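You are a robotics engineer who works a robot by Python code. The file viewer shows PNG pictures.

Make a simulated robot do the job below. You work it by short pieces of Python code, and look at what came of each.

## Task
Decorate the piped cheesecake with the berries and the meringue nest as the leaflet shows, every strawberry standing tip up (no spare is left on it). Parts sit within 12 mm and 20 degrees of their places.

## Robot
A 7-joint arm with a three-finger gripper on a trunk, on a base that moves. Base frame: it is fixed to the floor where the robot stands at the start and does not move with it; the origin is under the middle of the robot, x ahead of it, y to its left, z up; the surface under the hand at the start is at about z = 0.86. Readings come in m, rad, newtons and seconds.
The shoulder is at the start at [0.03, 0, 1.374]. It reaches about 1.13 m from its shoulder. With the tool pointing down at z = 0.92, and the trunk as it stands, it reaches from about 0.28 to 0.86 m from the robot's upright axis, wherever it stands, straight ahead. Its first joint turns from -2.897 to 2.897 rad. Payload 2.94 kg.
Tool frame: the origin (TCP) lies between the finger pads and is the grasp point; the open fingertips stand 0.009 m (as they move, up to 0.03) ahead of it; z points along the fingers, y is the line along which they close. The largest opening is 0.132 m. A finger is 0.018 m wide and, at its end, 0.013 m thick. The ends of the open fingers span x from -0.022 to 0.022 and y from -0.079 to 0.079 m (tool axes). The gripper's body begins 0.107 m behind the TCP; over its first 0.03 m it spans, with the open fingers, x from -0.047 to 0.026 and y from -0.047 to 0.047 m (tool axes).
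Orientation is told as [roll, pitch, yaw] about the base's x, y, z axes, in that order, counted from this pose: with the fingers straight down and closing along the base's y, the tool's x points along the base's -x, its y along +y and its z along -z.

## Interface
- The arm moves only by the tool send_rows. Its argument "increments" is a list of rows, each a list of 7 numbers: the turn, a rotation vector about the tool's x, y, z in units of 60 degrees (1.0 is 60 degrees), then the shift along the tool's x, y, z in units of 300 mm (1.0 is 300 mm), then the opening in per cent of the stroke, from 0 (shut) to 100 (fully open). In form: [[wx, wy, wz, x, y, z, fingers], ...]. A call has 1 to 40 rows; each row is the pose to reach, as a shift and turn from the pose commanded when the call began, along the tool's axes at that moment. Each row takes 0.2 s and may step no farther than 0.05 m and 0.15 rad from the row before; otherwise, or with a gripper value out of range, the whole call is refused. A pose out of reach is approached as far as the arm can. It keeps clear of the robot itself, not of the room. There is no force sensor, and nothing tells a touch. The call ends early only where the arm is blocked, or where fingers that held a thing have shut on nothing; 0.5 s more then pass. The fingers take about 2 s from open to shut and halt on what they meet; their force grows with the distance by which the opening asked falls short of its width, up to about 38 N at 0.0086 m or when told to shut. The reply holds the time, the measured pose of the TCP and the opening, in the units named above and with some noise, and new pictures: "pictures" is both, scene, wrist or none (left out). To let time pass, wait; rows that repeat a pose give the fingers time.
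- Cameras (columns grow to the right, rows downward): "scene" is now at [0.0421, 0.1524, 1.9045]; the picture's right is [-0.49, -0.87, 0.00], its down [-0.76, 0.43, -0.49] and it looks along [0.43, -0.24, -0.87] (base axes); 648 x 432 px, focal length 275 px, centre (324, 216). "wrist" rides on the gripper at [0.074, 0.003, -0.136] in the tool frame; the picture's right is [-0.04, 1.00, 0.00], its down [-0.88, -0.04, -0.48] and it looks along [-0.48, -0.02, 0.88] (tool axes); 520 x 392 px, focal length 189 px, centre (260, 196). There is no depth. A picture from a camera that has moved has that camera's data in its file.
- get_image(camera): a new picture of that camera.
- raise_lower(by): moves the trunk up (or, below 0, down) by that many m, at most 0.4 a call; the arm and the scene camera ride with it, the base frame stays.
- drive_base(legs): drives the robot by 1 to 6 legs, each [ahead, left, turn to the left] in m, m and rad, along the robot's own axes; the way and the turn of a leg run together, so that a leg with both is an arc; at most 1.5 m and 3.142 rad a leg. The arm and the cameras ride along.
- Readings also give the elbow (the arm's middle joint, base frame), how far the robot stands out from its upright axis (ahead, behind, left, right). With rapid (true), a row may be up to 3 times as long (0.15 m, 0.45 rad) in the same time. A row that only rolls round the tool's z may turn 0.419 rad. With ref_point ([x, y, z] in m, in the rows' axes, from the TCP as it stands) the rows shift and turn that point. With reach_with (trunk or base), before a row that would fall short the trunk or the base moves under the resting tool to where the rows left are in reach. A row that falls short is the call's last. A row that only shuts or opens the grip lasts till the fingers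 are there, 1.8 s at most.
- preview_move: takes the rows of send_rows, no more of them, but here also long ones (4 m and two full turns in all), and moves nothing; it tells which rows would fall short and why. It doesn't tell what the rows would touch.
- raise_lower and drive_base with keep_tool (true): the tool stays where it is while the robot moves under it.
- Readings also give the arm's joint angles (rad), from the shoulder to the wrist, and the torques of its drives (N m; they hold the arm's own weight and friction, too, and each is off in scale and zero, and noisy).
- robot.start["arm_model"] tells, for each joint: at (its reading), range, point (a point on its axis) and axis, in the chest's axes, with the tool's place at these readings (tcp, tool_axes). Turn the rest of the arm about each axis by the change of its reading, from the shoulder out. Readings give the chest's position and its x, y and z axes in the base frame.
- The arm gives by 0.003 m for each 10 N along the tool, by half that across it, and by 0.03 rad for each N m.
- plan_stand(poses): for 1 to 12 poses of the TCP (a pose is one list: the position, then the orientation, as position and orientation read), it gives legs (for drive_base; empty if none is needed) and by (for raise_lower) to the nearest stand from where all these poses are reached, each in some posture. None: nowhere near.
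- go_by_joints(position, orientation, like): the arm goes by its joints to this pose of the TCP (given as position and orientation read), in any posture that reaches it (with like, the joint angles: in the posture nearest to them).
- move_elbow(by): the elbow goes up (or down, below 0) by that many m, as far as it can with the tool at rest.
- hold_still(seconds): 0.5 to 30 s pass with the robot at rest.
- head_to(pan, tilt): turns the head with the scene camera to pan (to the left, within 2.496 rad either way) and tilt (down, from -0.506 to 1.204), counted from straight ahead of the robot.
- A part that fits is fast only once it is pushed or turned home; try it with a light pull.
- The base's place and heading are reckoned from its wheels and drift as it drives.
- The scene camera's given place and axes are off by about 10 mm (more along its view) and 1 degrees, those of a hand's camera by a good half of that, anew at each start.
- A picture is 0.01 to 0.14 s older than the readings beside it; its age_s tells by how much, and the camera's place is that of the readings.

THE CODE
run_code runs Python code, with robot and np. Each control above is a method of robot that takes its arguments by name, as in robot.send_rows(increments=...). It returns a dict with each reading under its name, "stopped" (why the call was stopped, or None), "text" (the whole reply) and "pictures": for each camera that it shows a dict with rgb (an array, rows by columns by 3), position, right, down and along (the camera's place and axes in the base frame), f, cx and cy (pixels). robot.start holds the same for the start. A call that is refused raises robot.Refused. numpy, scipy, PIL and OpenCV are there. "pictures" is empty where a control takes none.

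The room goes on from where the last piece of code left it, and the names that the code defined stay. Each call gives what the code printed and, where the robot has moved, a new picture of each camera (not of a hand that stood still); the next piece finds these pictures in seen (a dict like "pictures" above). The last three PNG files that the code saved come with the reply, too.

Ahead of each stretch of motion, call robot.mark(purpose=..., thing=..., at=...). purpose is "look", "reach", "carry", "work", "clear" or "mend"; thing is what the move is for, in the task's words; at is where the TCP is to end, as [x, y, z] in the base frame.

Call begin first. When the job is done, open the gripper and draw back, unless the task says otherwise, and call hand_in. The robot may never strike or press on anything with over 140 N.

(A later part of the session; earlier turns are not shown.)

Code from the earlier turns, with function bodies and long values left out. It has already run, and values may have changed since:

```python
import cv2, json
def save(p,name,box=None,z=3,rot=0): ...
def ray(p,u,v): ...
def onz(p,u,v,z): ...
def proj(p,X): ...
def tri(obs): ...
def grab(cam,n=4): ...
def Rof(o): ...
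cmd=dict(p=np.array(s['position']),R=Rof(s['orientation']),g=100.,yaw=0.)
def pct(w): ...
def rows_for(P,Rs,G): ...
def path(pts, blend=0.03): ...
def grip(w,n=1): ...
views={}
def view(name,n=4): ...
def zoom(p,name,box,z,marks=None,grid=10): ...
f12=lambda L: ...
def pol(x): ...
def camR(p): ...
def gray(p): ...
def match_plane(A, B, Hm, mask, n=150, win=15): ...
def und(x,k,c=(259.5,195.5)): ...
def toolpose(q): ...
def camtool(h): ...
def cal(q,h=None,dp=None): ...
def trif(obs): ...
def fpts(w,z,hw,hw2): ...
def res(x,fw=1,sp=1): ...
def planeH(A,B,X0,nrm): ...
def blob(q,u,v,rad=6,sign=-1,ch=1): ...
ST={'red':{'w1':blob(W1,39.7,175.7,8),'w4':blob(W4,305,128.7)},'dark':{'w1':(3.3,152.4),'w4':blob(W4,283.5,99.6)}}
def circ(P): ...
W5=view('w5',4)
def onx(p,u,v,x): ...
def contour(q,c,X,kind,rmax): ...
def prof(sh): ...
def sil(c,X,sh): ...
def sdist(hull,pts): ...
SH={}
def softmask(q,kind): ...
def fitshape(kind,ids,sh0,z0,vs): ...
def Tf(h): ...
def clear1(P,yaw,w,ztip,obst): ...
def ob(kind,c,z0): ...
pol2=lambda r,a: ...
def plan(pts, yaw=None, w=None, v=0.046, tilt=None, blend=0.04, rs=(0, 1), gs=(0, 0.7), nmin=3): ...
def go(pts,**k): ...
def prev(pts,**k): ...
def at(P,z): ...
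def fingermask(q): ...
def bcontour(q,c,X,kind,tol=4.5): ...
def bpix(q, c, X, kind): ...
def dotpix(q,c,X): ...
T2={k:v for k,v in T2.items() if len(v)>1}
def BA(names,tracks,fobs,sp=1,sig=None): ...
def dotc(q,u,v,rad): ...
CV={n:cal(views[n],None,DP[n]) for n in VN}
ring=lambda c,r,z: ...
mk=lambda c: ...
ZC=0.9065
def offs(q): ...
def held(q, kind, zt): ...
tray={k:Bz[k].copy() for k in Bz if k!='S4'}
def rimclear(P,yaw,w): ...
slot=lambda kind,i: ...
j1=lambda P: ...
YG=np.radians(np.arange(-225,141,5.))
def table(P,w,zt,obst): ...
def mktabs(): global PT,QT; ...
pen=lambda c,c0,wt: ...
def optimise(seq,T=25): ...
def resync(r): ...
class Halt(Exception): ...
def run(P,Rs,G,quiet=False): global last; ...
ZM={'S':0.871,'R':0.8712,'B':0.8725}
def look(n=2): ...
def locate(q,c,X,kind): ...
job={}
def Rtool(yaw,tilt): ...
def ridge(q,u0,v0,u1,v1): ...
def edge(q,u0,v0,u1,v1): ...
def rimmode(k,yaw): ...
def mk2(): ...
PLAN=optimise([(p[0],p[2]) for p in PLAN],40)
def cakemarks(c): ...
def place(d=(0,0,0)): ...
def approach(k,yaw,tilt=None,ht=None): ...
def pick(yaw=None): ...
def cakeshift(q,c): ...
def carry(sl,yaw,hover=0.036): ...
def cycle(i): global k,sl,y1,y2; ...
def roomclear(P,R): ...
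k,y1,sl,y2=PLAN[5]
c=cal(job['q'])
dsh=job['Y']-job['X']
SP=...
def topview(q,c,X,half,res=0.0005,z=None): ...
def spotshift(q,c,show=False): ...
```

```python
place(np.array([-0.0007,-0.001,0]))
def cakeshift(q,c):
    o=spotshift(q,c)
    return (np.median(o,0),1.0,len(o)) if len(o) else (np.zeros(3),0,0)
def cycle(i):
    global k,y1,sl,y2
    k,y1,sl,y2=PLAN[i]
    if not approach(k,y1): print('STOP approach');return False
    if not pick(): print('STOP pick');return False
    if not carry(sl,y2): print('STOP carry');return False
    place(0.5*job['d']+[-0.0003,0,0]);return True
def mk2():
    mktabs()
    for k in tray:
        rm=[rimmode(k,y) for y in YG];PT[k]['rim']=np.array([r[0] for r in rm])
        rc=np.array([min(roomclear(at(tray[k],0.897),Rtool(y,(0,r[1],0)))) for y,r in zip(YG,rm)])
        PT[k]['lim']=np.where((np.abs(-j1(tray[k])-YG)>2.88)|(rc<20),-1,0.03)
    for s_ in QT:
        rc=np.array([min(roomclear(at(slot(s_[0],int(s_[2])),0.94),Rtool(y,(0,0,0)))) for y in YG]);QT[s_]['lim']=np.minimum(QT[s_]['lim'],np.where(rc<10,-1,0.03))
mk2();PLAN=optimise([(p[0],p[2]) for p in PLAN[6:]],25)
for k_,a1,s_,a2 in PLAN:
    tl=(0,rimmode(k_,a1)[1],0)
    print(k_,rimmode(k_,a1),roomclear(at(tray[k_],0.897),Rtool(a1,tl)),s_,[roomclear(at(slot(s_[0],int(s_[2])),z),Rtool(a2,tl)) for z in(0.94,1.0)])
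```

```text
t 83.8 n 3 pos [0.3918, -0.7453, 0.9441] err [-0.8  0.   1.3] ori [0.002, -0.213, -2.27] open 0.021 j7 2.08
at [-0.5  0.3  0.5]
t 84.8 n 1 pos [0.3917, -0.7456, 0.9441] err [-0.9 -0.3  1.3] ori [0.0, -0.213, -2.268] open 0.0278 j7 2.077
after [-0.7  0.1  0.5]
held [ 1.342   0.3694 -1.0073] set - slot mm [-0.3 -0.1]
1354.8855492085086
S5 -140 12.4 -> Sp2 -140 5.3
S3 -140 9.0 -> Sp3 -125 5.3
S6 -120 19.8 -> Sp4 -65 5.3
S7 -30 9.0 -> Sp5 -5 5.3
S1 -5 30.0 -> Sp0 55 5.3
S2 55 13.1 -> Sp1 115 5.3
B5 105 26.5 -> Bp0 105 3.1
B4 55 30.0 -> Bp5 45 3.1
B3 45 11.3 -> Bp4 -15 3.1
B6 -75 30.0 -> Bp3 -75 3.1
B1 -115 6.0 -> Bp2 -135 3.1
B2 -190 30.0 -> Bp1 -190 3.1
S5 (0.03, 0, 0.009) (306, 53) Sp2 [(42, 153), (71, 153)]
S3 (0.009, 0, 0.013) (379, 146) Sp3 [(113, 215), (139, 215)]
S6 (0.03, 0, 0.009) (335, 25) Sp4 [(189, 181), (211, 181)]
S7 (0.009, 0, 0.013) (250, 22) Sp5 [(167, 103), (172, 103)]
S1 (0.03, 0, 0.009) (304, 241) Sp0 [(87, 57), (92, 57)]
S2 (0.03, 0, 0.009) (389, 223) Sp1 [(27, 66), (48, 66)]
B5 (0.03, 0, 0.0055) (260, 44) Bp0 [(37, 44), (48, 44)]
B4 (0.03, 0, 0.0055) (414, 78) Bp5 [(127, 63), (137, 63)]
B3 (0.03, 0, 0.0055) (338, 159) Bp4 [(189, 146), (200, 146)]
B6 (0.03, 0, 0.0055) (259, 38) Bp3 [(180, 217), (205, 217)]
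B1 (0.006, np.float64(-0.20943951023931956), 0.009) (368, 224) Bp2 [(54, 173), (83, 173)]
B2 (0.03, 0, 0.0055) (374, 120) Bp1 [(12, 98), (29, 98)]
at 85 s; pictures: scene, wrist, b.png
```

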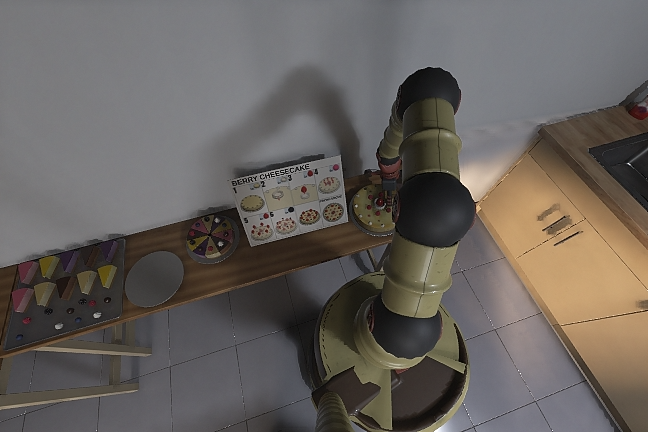

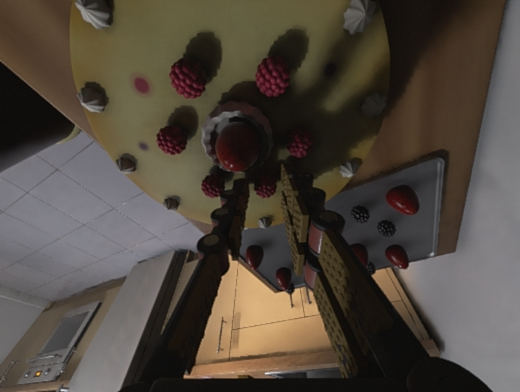

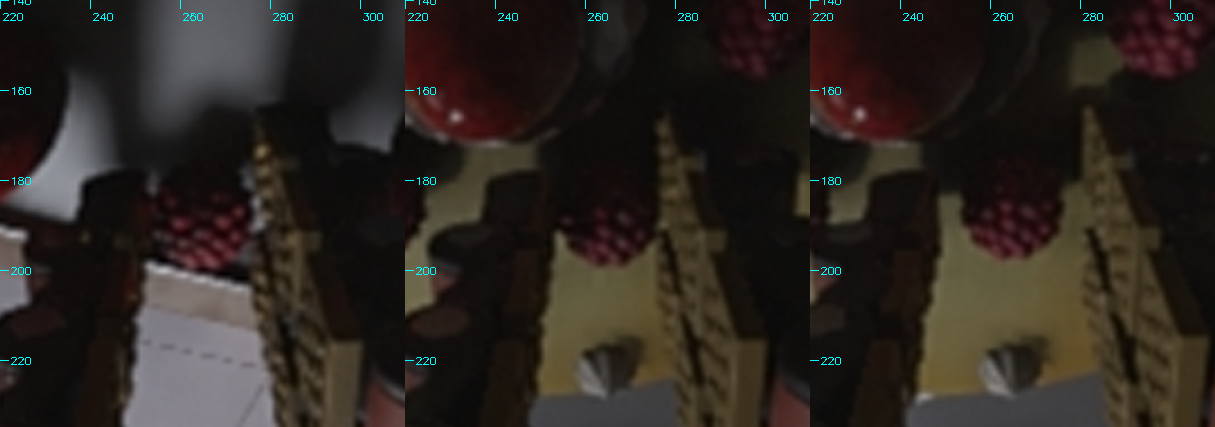

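```python
for k_ in tray: tray[k_]=tray[k_]+[-0.0012,0.0006,0]
SH['R']=(np.array([0.0102,0.0102,0.0108,0.5]),0.871);SH['B']=(np.array([0.0103,0.0115,0.0118,0.5]),0.8725)
def locate(q,c,X,kind,rng=7):
    a=np.log(q['rgb'].astype(np.float32)+3);F=(a[...,1]-(0 if kind=='B' else 1)*(a[...,0]-a[...,1])).astype(np.float32)
    if kind=='B': F=cv2.morphologyEx(F,cv2.MORPH_OPEN,np.ones((3,3)))
    fm=fingermask(q);X=np.array(X,float);h=sil(c,X,SH[kind][0]);V=h.points[h.vertices];V=np.vstack([V,V[:1]]);L=np.r_[0,np.cumsum(np.linalg.norm(np.diff(V,axis=0),axis=1))]
    u=np.linspace(0,L[-1],48,endpoint=False);Q=np.stack([np.interp(u,L,V[:,i]) for i in(0,1)],1);N_=Q-Q.mean(0);N_/=np.linalg.norm(N_,axis=1)[:,None];p0=proj(c,X);best=(-9,None)
    ok=fm[np.clip(Q[:,1].astype(int),0,391),np.clip(Q[:,0].astype(int),0,519)]==0
    if ok.sum()<20 or Q.min()<3 or Q[:,0].max()>516 or Q[:,1].max()>375: return None
    sm=lambda P:cv2.remap(F,P[None,:,0].astype(np.float32),P[None,:,1].astype(np.float32),cv2.INTER_LINEAR)[0]
    for dx in np.arange(-rng,rng+.1,0.5):
        for dy in np.arange(-rng,rng+.1,0.5):
            Y=X+[dx/1000,dy/1000,0];d=proj(c,Y)-p0
            sc=np.tanh((sm(Q+d+1.1*N_)-sm(Q+d-1.1*N_))/0.9)[ok].mean()
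            if sc>best[0]: best=(sc,Y)
    locate.score=best[0]
    return best[1] if best[0]>0.25 else None
for n in('w21','w26','w31','w36','w46'):
    q=views[n];c=cal(q);o={k_:locate(q,c,at(tray[k_],ZM[k_[0]]),k_[0]) for k_ in tray if (tray[k_]-c['position'])@c['along']>0.05}
    print(n,{k_:np.round((v-tray[k_])[:2]*1000,1).tolist() for k_,v in o.items() if v is not None})
k,y1,sl,y2=PLAN[0]
if approach(k,y1): print(pick())
```

```text
w21 {'S5': [-1.0, 0.5], 'S6': [-0.5, 0.0], 'S7': [0.0, -0.5], 'B4': [-0.5, 0.0], 'B5': [-0.5, 0.5], 'B6': [0.0, -0.5]}
w26 {'S1': [1.0, 1.0], 'S7': [-1.0, 1.0], 'B3': [-0.5, 1.0], 'B5': [-2.0, 1.5], 'B6': [-1.5, 0.5]}
w31 {'S3': [0.0, 3.5], 'S5': [-1.0, 1.5], 'S6': [-1.0, 1.0], 'S7': [-0.5, -0.5], 'B2': [0.0, 0.0], 'B3': [0.0, 0.5], 'B4': [-1.0, 0.5], 'B5': [-1.5, 0.0]}
w36 {'S2': [-0.5, 0.5], 'S3': [-0.5, 2.0], 'S5': [-1.5, 0.5], 'S7': [-1.0, -2.0], 'B1': [-0.5, 0.0], 'B2': [-0.5, -1.5], 'B3': [-0.5, -1.5], 'B4': [-1.0, -1.0], 'B5': [-1.5, -1.0], 'B6': [-1.0, -1.5]}
w46 {'S1': [0.0, 0.5], 'S2': [-1.0, 1.5], 'S3': [-1.5, 3.0], 'B1': [-2.0, 1.5], 'B2': [-2.0, -0.5], 'B3': [-1.5, 0.0]}
t 88.0 n 11 pos [0.3913, -0.9772, 0.9442] err [-2.1 -1.3 -0.8] ori [0.0, -0.001, -2.447] open 0.0444 j7 1.47
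S5 seen-map mm [-0.5  0.   0. ]
t 89.4 n 4 pos [0.3925, -0.9741, 0.9007] err [-0.5  1.8  1. ] ori [0.0, -0.001, -2.447] open 0.0444 j7 1.475
t 90.4 n 1 pos [0.3932, -0.9754, 0.9017] err [0.2 0.5 2. ] ori [0.0, -0.001, -2.447] open 0.0295 j7 1.475
zpick 0.9017 held [-1.5998 -0.0133 -1.2383]
True
at 90 s; pictures: scene, wrist, a.png, b.png
```

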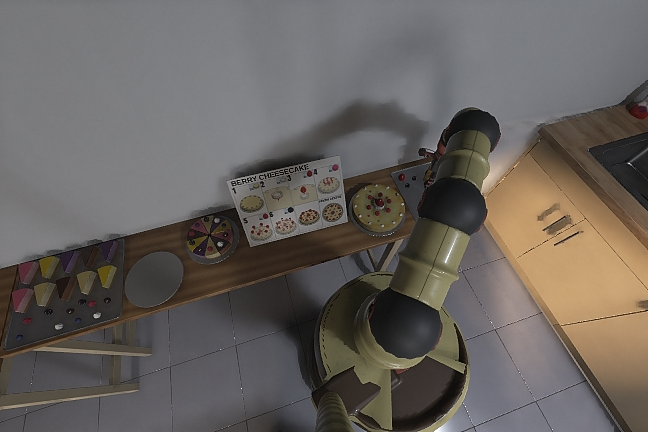

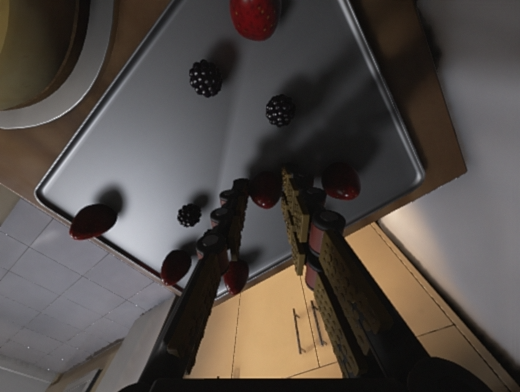

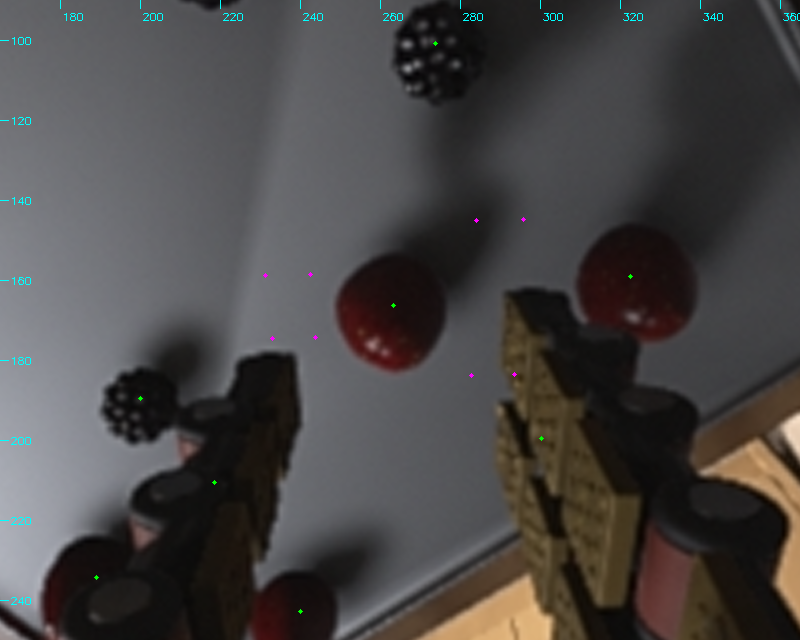

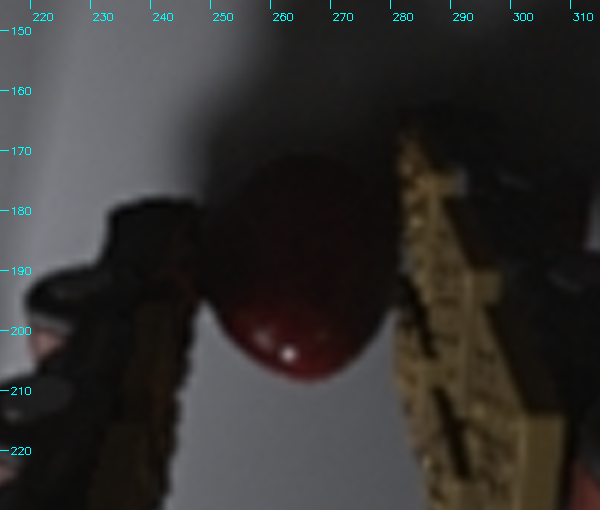

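```python
tray['S3']+=[0,0.002,0]
for k_ in tray: tray[k_]=tray[k_]+[-0.0006,0,0]
_zoom=zoom
def zoom(p,*a,**kw): return _zoom(dict(rgb=255*(np.asarray(p['rgb'])/255.)**0.62),*a,**kw)
if carry(sl,y2): place(0.5*job['d']+[-0.0003,0,0])
```

```text
t 94.3 n 14 pos [0.3751, -0.6191, 0.9791] err [ 1.1  0.3 -2.6] ori [-0.002, -0.001, -2.447] open 0.0295 j7 1.876
cake shift mm [-0.8454 -0.4775  0.    ] score 1.0 2
t 95.3 n 3 pos [0.3734, -0.6221, 0.9456] err [ 0.2 -2.5 -0.1] ori [-0.002, -0.001, -2.447] open 0.0295 j7 1.871
at [ 0.6 -2.  -0.2]
t 96.1 n 1 pos [0.3741, -0.6208, 0.9452] err [ 0.9 -1.2 -0.5] ori [-0.002, -0.001, -2.447] open 0.0369 j7 1.871
after [ 0.7 -2.3  0.3]
held [-0.5382 -0.1892 -0.5841] set - slot mm [-0.6 -2.6]
at 96 s; pictures: scene, wrist, c.png, b.png
```

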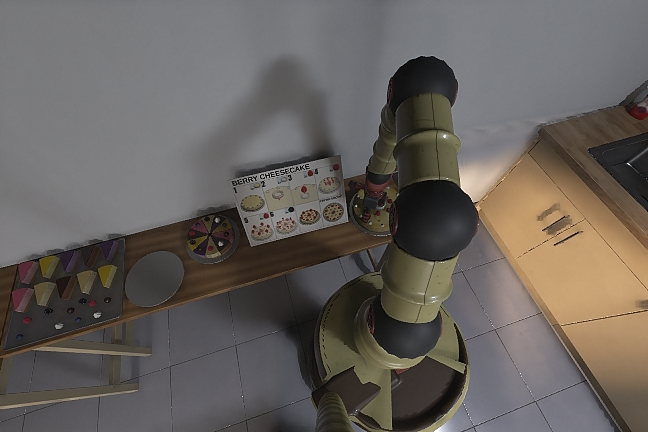

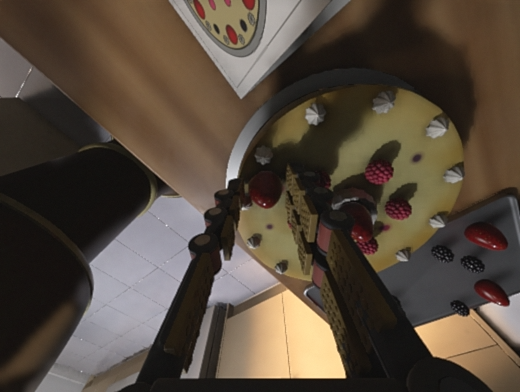

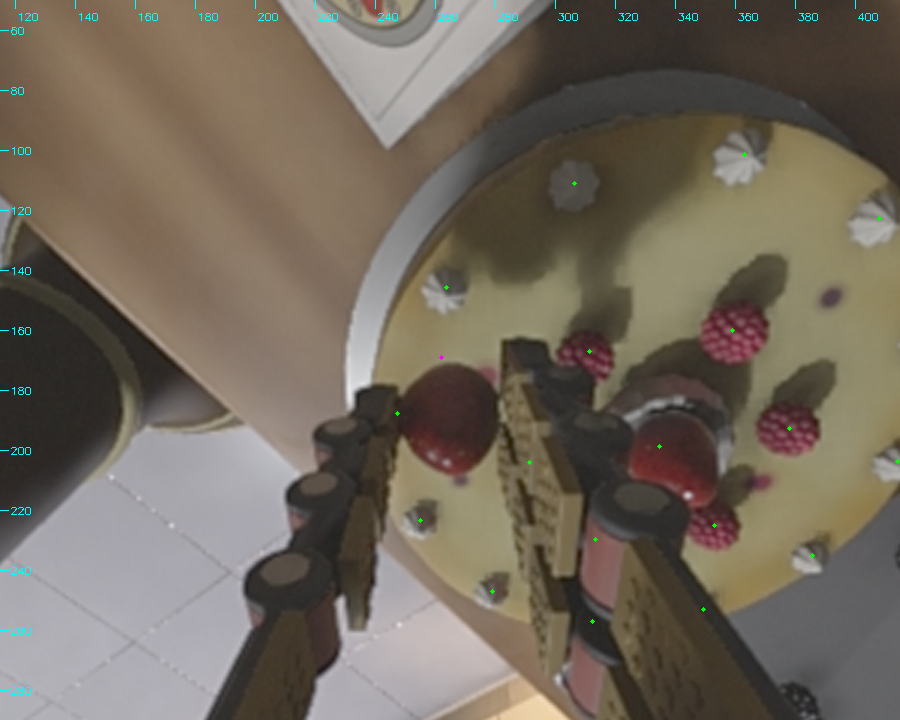

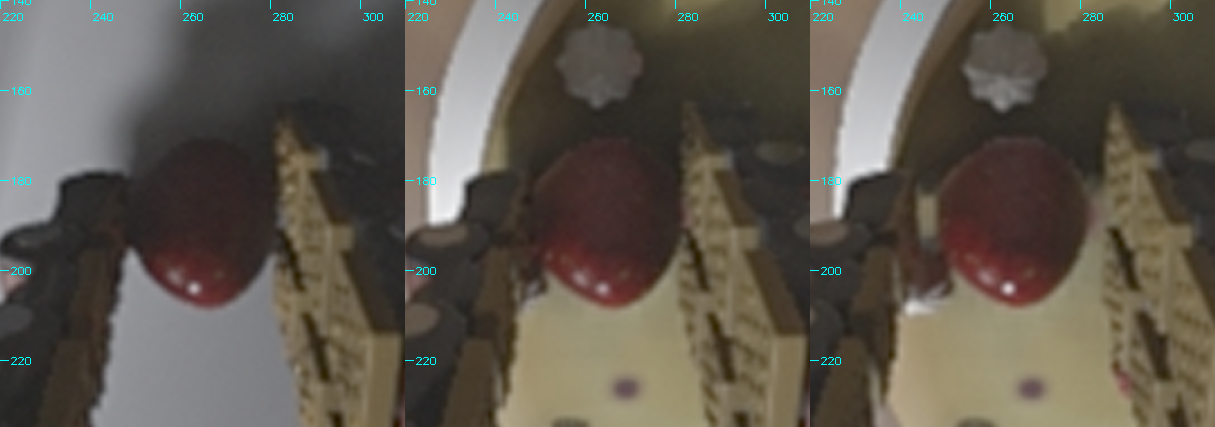

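```python
cycle(1)
```

```text
t 100.1 n 15 pos [0.286, -1.0172, 0.944] err [-1.2  0.7 -1. ] ori [0.004, -0.001, -2.446] open 0.0433 j7 1.316
S3 seen-map mm [1. 1. 0.]
t 101.3 n 4 pos [0.2873, -1.0165, 0.9062] err [-0.7  0.5  2.5] ori [0.002, -0.001, -2.446] open 0.0433 j7 1.318
t 102.3 n 1 pos [0.2874, -1.0166, 0.906] err [-0.6  0.4  2.3] ori [0.002, -0.001, -2.446] open 0.0296 j7 1.318
zpick 0.9052 held [-0.8256 -0.0386 -0.4976]
t 105.4 n 13 pos [0.3145, -0.683, 0.9855] err [-0.8  0.3  0.3] ori [0.001, -0.001, -2.179] open 0.0296 j7 1.422
cake shift mm [-2.4537  0.3653  0.    ] score 1.0 3
t 107.1 n 3 pos [0.3134, -0.6825, 0.9486] err [-0.3  0.7 -0.6] ori [0.001, 0.0, -2.179] open 0.0296 j7 1.419
at [ 0.3  0.8 -0.6]
t 107.9 n 1 pos [0.313, -0.6839, 0.9493] err [-0.7 -0.7  0.1] ori [-0.001, 0.0, -2.179] open 0.037 j7 1.419
after [-0.4  0.8 -0.3]
held [-2.0949  0.1688 -1.4362] set - slot mm [-3.  -0.8]
at 108 s; pictures: scene, wrist, a.png, c.png, b.png
```

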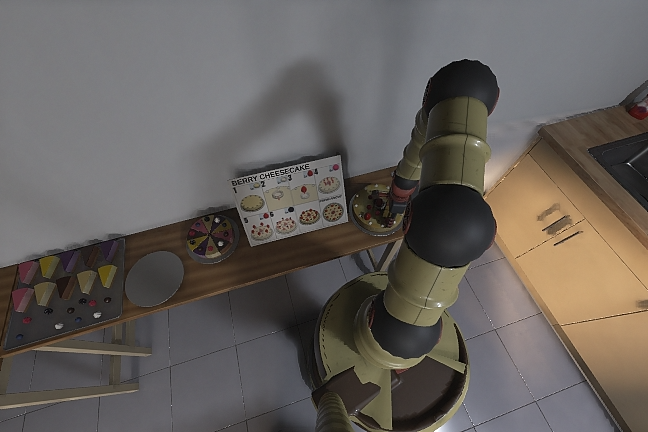

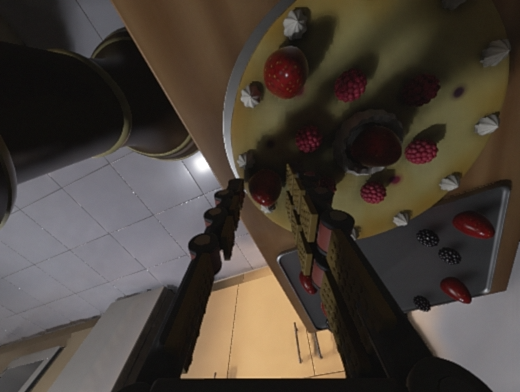

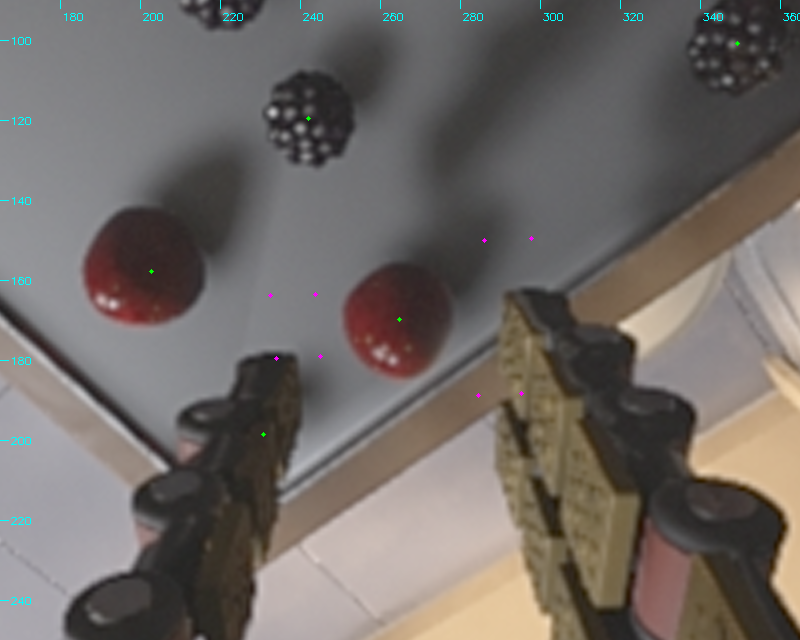

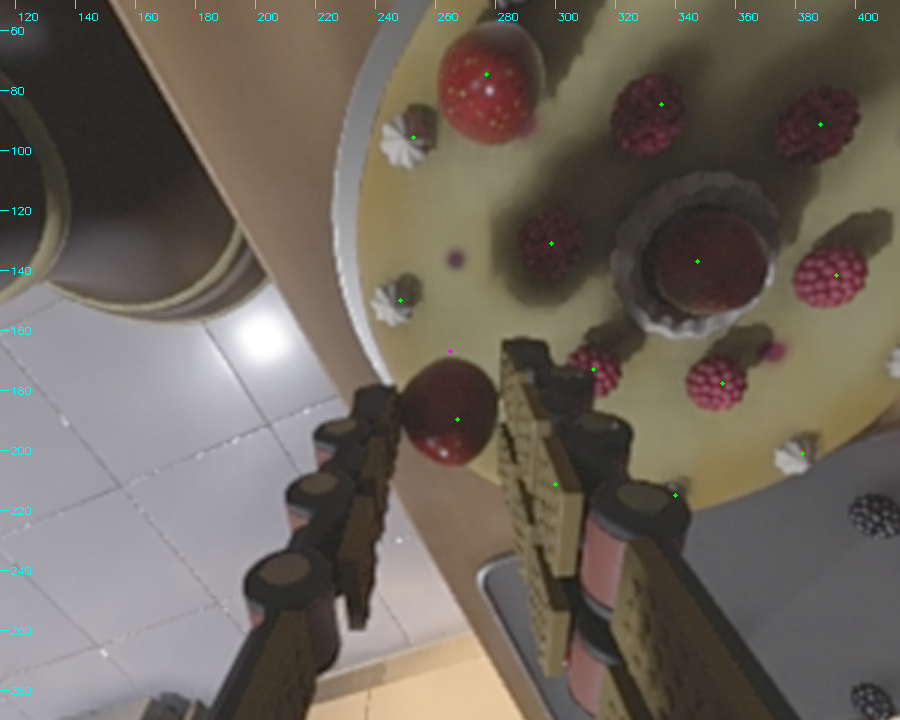

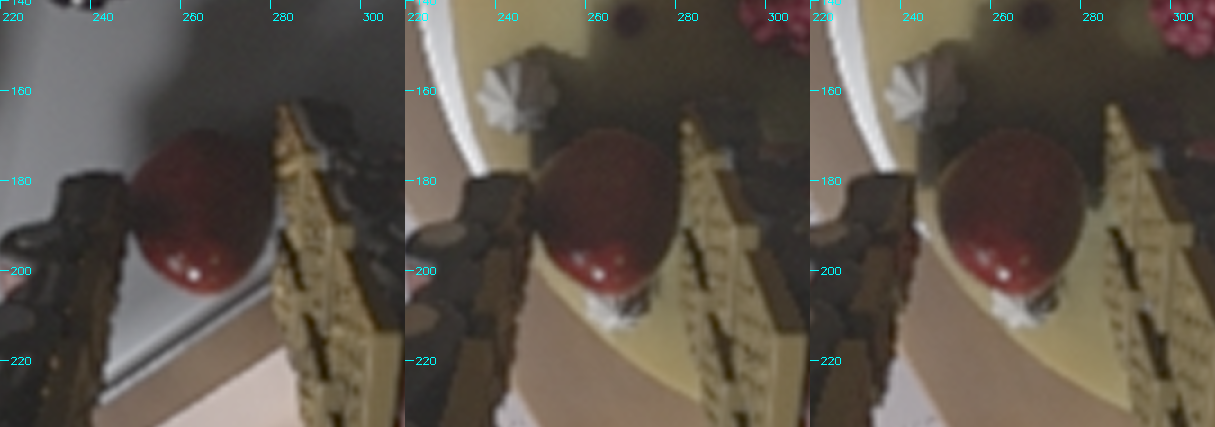

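```python
cycle(2)
```

```text
t 111.8 n 14 pos [0.436, -1.021, 0.9448] err [-2.3 -0.4 -0.2] ori [0.0, -0.003, -2.096] open 0.0441 j7 1.138
S6 seen-map mm [-0.5 -1.5  0. ]
t 113.1 n 4 pos [0.4368, -1.0208, 0.8997] err [-1.1  1.   0. ] ori [0.0, -0.003, -2.096] open 0.0441 j7 1.14
t 115.0 n 1 pos [0.4365, -1.0208, 0.8999] err [-1.4  1.   0.2] ori [0.003, -0.002, -2.097] open 0.0299 j7 1.136
zpick 0.9002 held [ 1.6005 -0.2406 -0.0377]
t 118.4 n 12 pos [0.341, -0.7665, 0.9803] err [-0.3 -0.4  0.1] ori [0.001, 0.001, -1.134] open 0.0299 j7 0.295
cake shift mm [-1.5576  0.0561  0.    ] score 1.0 2
t 119.5 n 3 pos [0.3403, -0.7646, 0.9441] err [ 0.1  1.5 -0.1] ori [0.001, 0.001, -1.134] open 0.0299 j7 0.293
at [1.3 1.2 0.7]
t 120.6 n 1 pos [0.3403, -0.765, 0.9437] err [ 0.1  1.1 -0.5] ori [0.001, 0.001, -1.134] open 0.0371 j7 0.295
after [1.4 0.8 0.2]
held [ 2.0758 -2.1455 -0.4507] set - slot mm [-2.6  1.8]
at 121 s; pictures: scene, wrist, a.png, c.png, b.png
```

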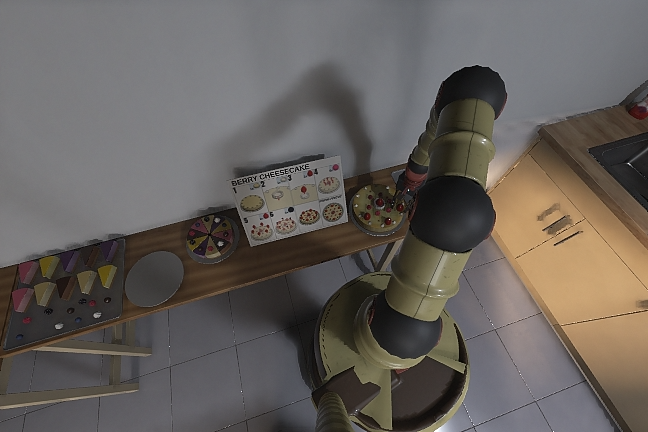

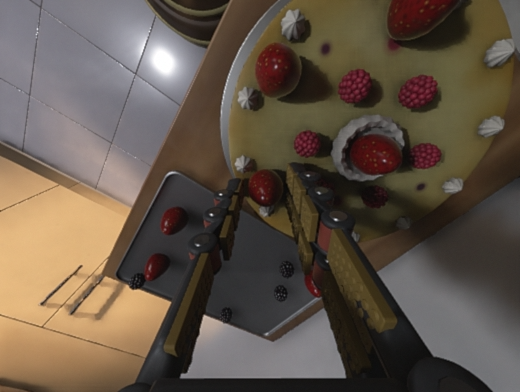

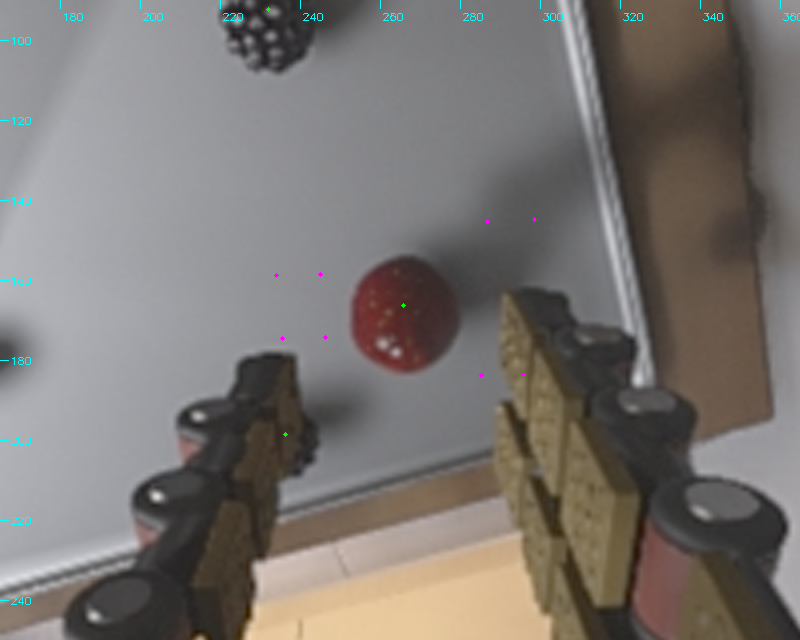

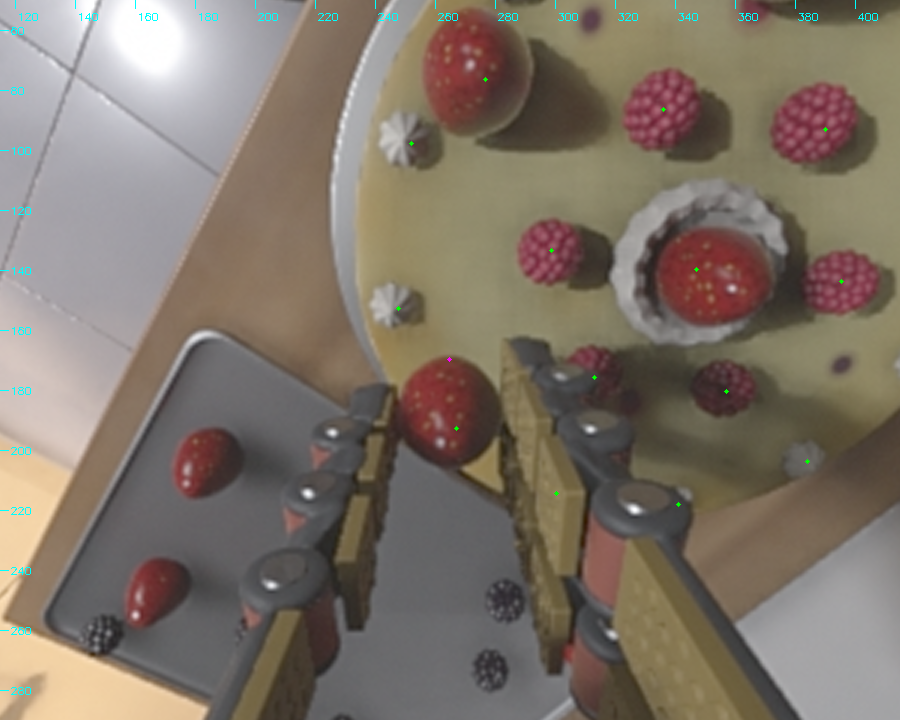

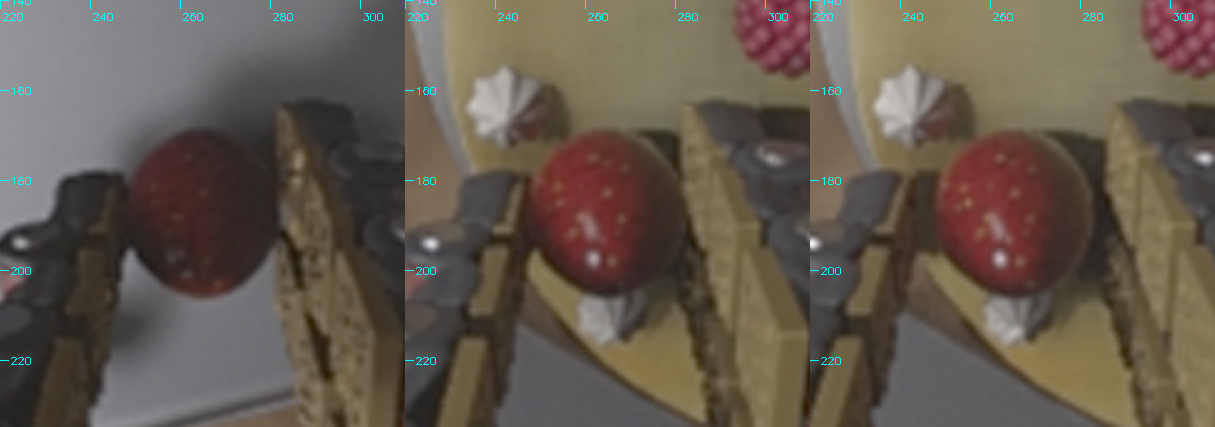

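```python
cycle(3)
```

```text
t 123.6 n 10 pos [0.4794, -0.8958, 0.9454] err [-1.4  0.2  0.4] ori [-0.001, 0.0, -0.528] open 0.0432 j7 -0.288
S7 seen-map mm [ 1. -1.  0.]
t 124.8 n 4 pos [0.4819, -0.8972, 0.903] err [ 0.3 -0.4 -0.7] ori [-0.001, 0.0, -0.528] open 0.0432 j7 -0.286
t 125.8 n 1 pos [0.4821, -0.8957, 0.9045] err [0.5 1.1 0.8] ori [0.001, 0.002, -0.528] open 0.0293 j7 -0.286
zpick 0.9044 held [ 1.5122 -0.4135  0.3949]
t 128.6 n 9 pos [0.4262, -0.7841, 0.9852] err [0.2 0.9 0.8] ori [0.003, -0.001, -0.087] open 0.0293 j7 -0.67
cake shift mm [-0.0745 -0.7277  0.    ] score 1.0 1
t 129.7 n 3 pos [0.4256, -0.7854, 0.9494] err [-0.1 -0.   1. ] ori [0.003, -0.001, -0.087] open 0.0293 j7 -0.672
at [-2.1  0.3  0.9]
t 130.4 n 1 pos [0.4258, -0.7859, 0.9496] err [ 0.1 -0.5  1.2] ori [0.003, 0.001, -0.087] open 0.0359 j7 -0.672
after [-1.9 -0.1  1.1]
held [2.3131 0.0215 0.2003] set - slot mm [-4.6 -0.2]
at 130 s; pictures: scene, wrist, a.png, c.png, b.png
```

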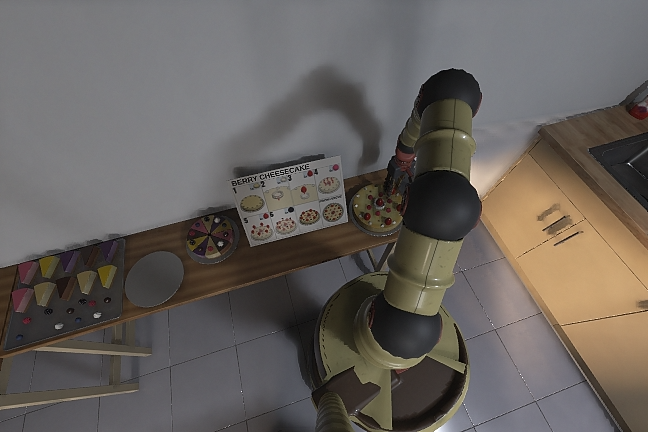

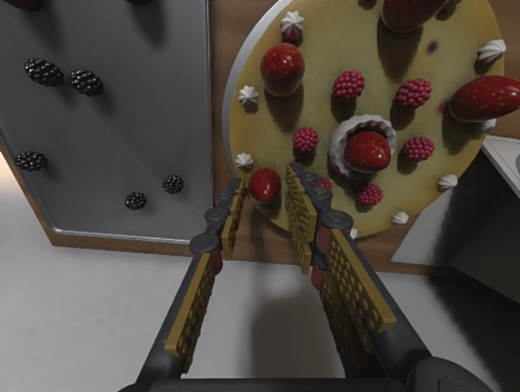

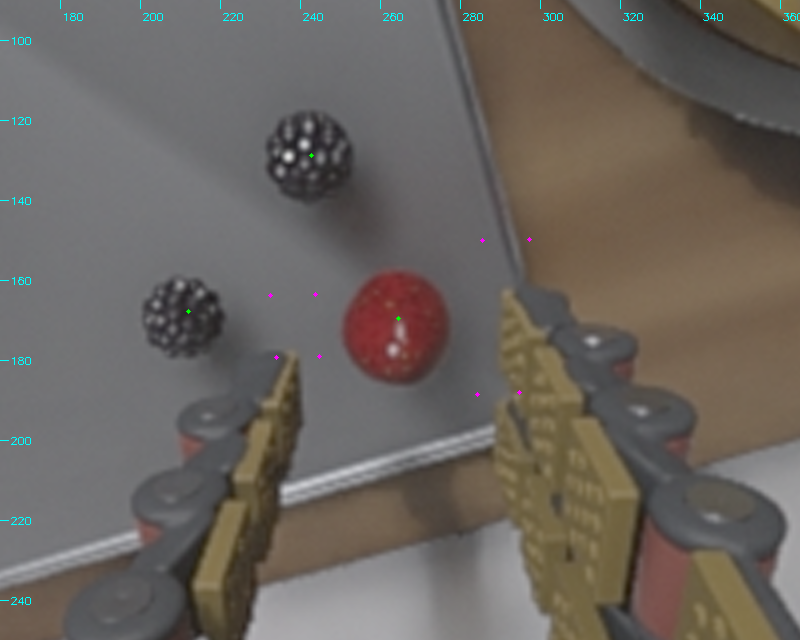

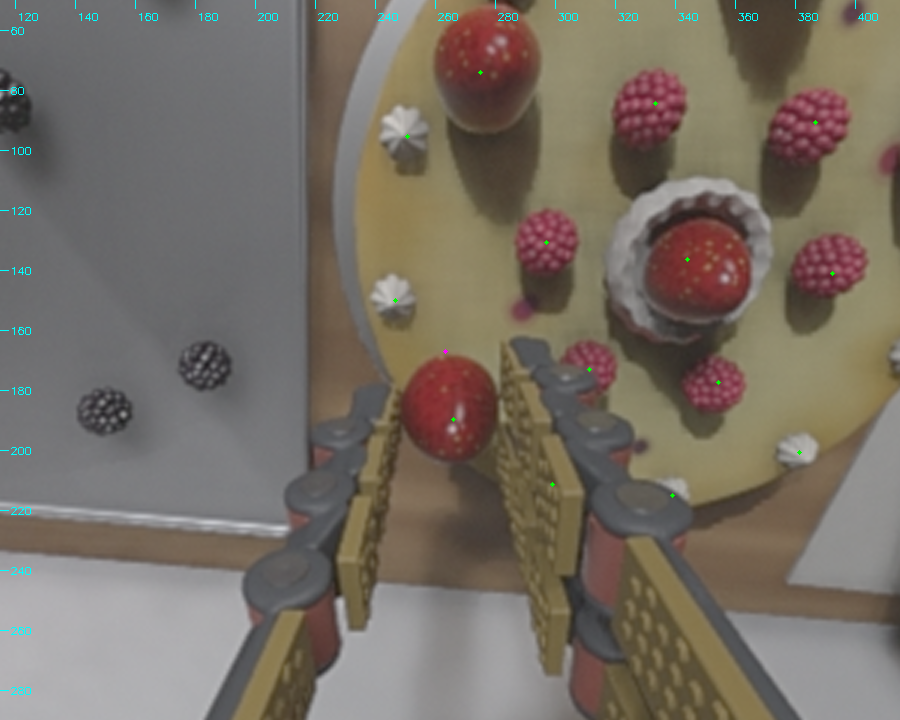

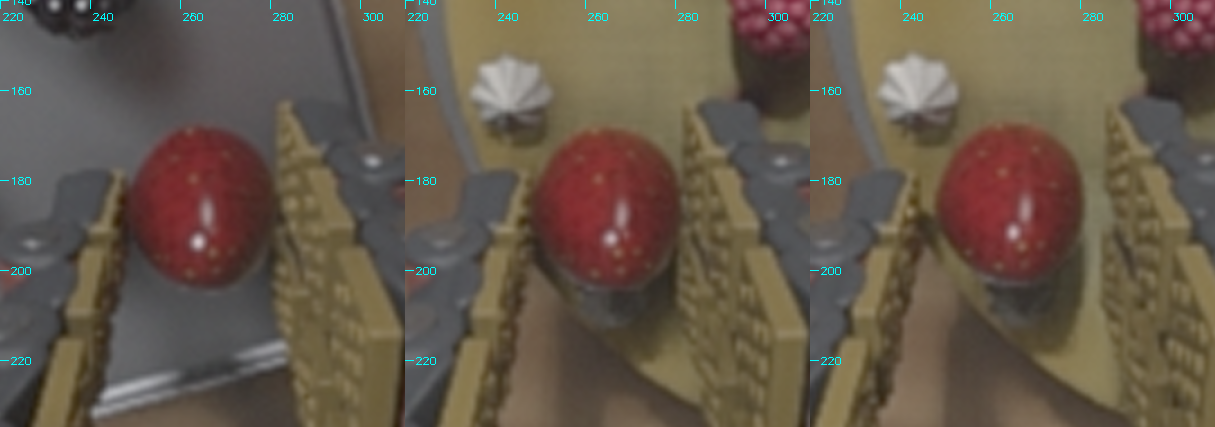

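```python
DZ=0.0436
def cycle(i):
    global k,y1,sl,y2
    k,y1,sl,y2=PLAN[i]
    if not approach(k,y1): print('STOP approach');return False
    if not pick(): print('STOP pick');return False
    if not carry(sl,y2): print('STOP carry');return False
    place(0.5*job['d']+[-0.0003,0,0]-(0.0008*cmd['R'][:,0] if k[0]=='S' else 0));return True
cycle(4)
```

```text
t 132.8 n 10 pos [0.2639, -0.8675, 0.9478] err [0.  0.6 2.8] ori [0.003, -0.001, -0.087] open 0.0438 j7 -0.972
S1 seen-map mm [1.5 0.5 0. ]
t 134.0 n 4 pos [0.265, -0.8664, 0.9055] err [-0.1  1.3  1.8] ori [0.003, -0.001, -0.087] open 0.0438 j7 -0.97
t 135.6 n 1 pos [0.2659, -0.8676, 0.9054] err [0.8 0.1 1.7] ori [0.003, 0.003, -0.086] open 0.0299 j7 -0.967
zpick 0.9052 held [2.1522 0.0517 0.9718]
t 138.6 n 13 pos [0.4848, -0.7189, 0.986] err [0.1 2.2 1.2] ori [0.0, 0.006, 0.964] open 0.0299 j7 -1.564
cake shift mm [0.5739 0.3553 0.    ] score 1.0 1
t 139.7 n 3 pos [0.4845, -0.7199, 0.9481] err [-0.7  0.3 -0.7] ori [-0.003, 0.005, 0.961] open 0.0299 j7 -1.564
at [-0.   1.2  1.1]
t 140.4 n 1 pos [0.4845, -0.7196, 0.9483] err [-0.7  0.6 -0.5] ori [-0.001, 0.005, 0.961] open 0.0368 j7 -1.564
after [-0.   1.4  1.2]
held [ 2.8428  0.0867 -0.8845] set - slot mm [-1.3 -0.2]
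at 140 s; pictures: scene, wrist, a.png, c.png, b.png
```

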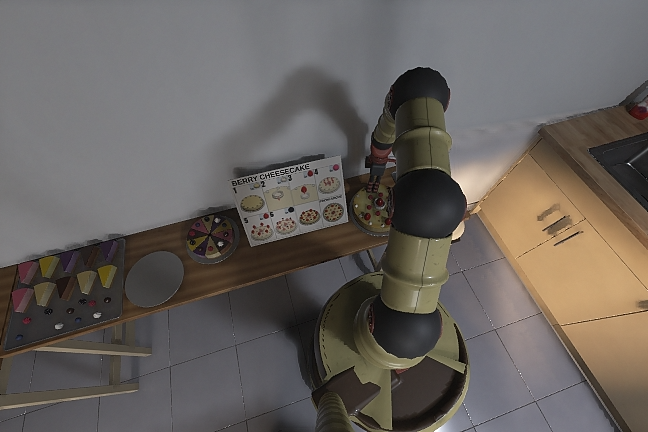

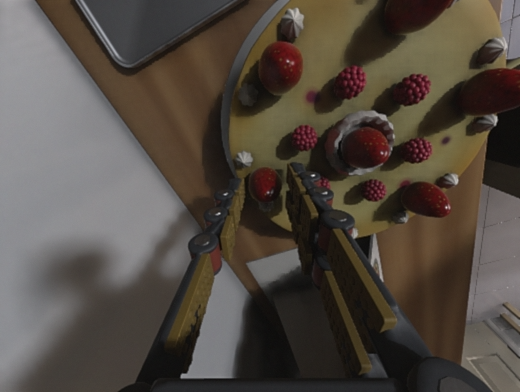

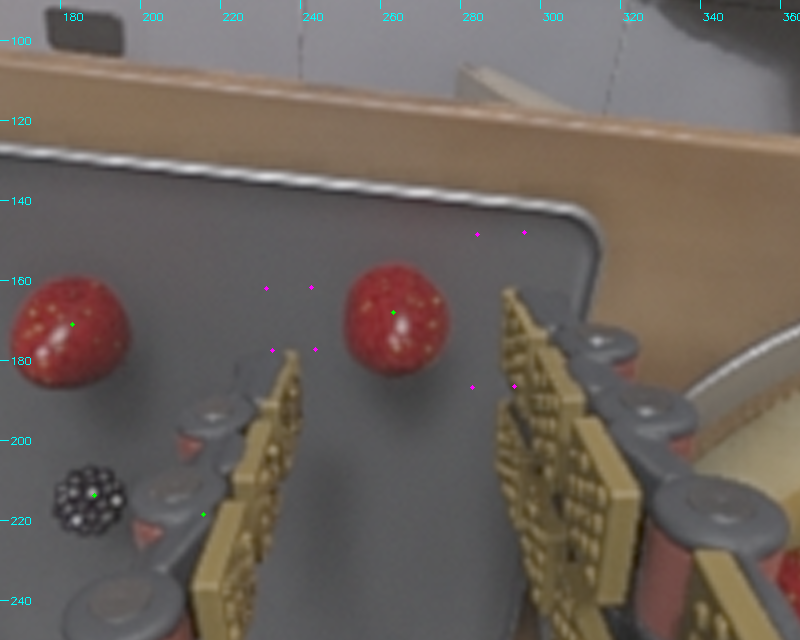

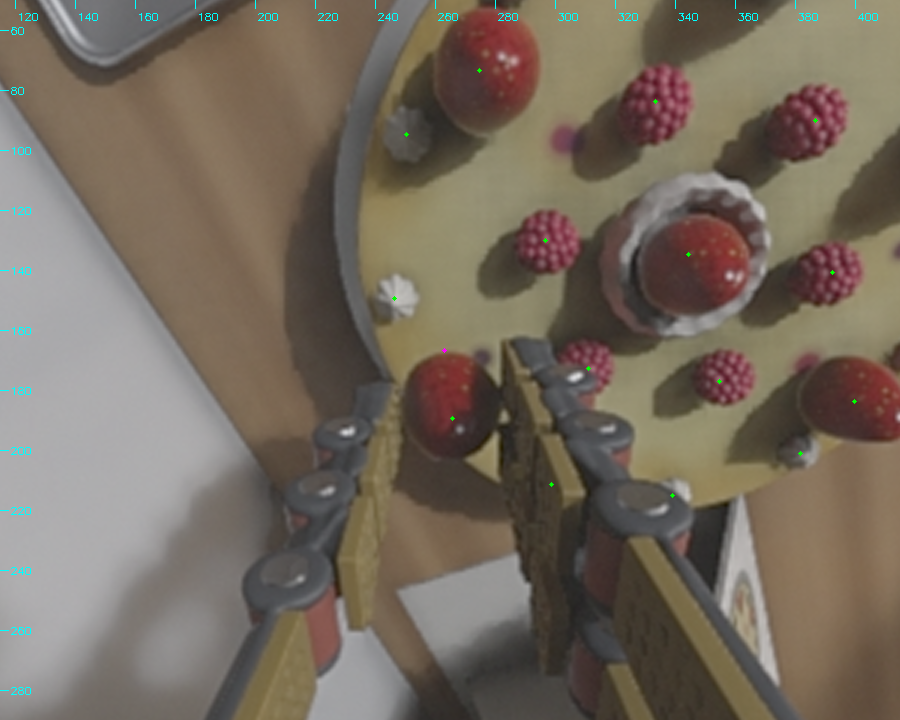

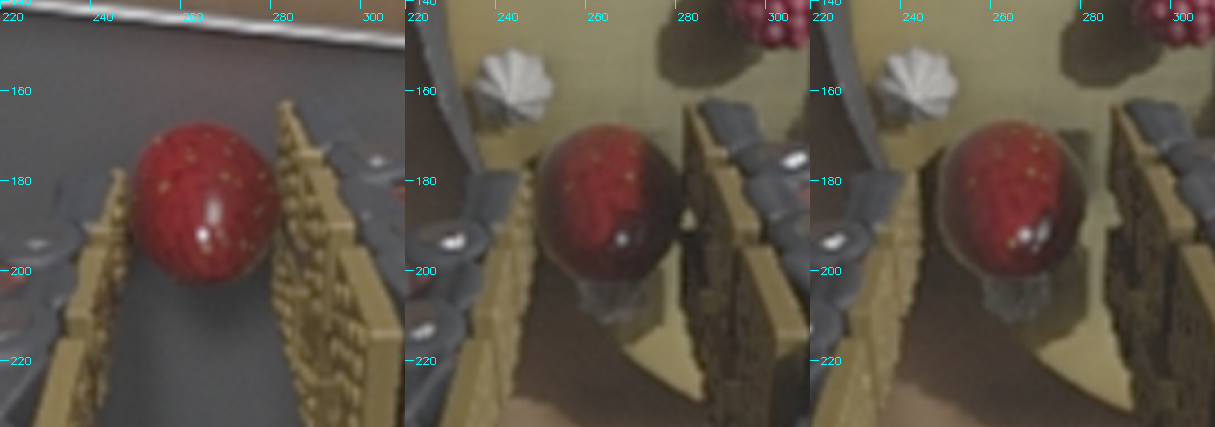

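```python
def go(pts,**k):
    P,Rs,G,y1,t1=plan(pts,**k)
    rc=np.min([roomclear(p,R) for p,R in zip(P,Rs)],0)
    if rc.min()<40: print('room (leaflet, wall) mm',rc)
    if rc.min()<8: raise Halt('too near')
    r=run(P,Rs,G);cmd['yaw']=y1;cmd['tilt']=t1;return r
cycle(5)
```

```text
t 143.6 n 13 pos [0.2556, -0.9569, 0.947] err [-1.4  1.   2. ] ori [0.0, -0.002, 0.962] open 0.044 j7 -2.096
S2 seen-map mm [0.5 1.  0. ]
t 144.8 n 4 pos [0.2554, -0.9563, 0.9035] err [-2.   0.8 -0.2] ori [0.0, 0.0, 0.962] open 0.044 j7 -2.096
t 146.3 n 1 pos [0.2554, -0.9565, 0.9035] err [-2.   0.6 -0.2] ori [0.003, -0.001, 0.964] open 0.0297 j7 -2.094
zpick 0.9033 held [-0.5177  3.3992 -0.6463]
t 149.6 n 14 pos [0.4558, -0.6368, 0.9846] err [-2.9  1.5  1.7] ori [-0.002, 0.002, 2.007] open 0.0297 j7 -2.527
cake shift mm [-1.2697  0.8007  0.    ] score 1.0 1
room (leaflet, wall) mm [29 66]
t 150.5 n 3 pos [0.457, -0.639, 0.9475] err [-0.4 -1.9  0.6] ori [-0.002, 0.002, 2.007] open 0.0297 j7 -2.529
at [ 0.8 -2.1  1.7]
t 151.2 n 1 pos [0.4573, -0.6376, 0.9473] err [-0.1 -0.5  0.4] ori [0.0, 0.001, 2.007] open 0.0368 j7 -2.531
after [-0.8 -2.5  1.9]
held [-2.5085 -1.4415 -0.5241] set - slot mm [-1.8  1.6]
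at 151 s; pictures: scene, wrist, a.png, c.png, b.png
```

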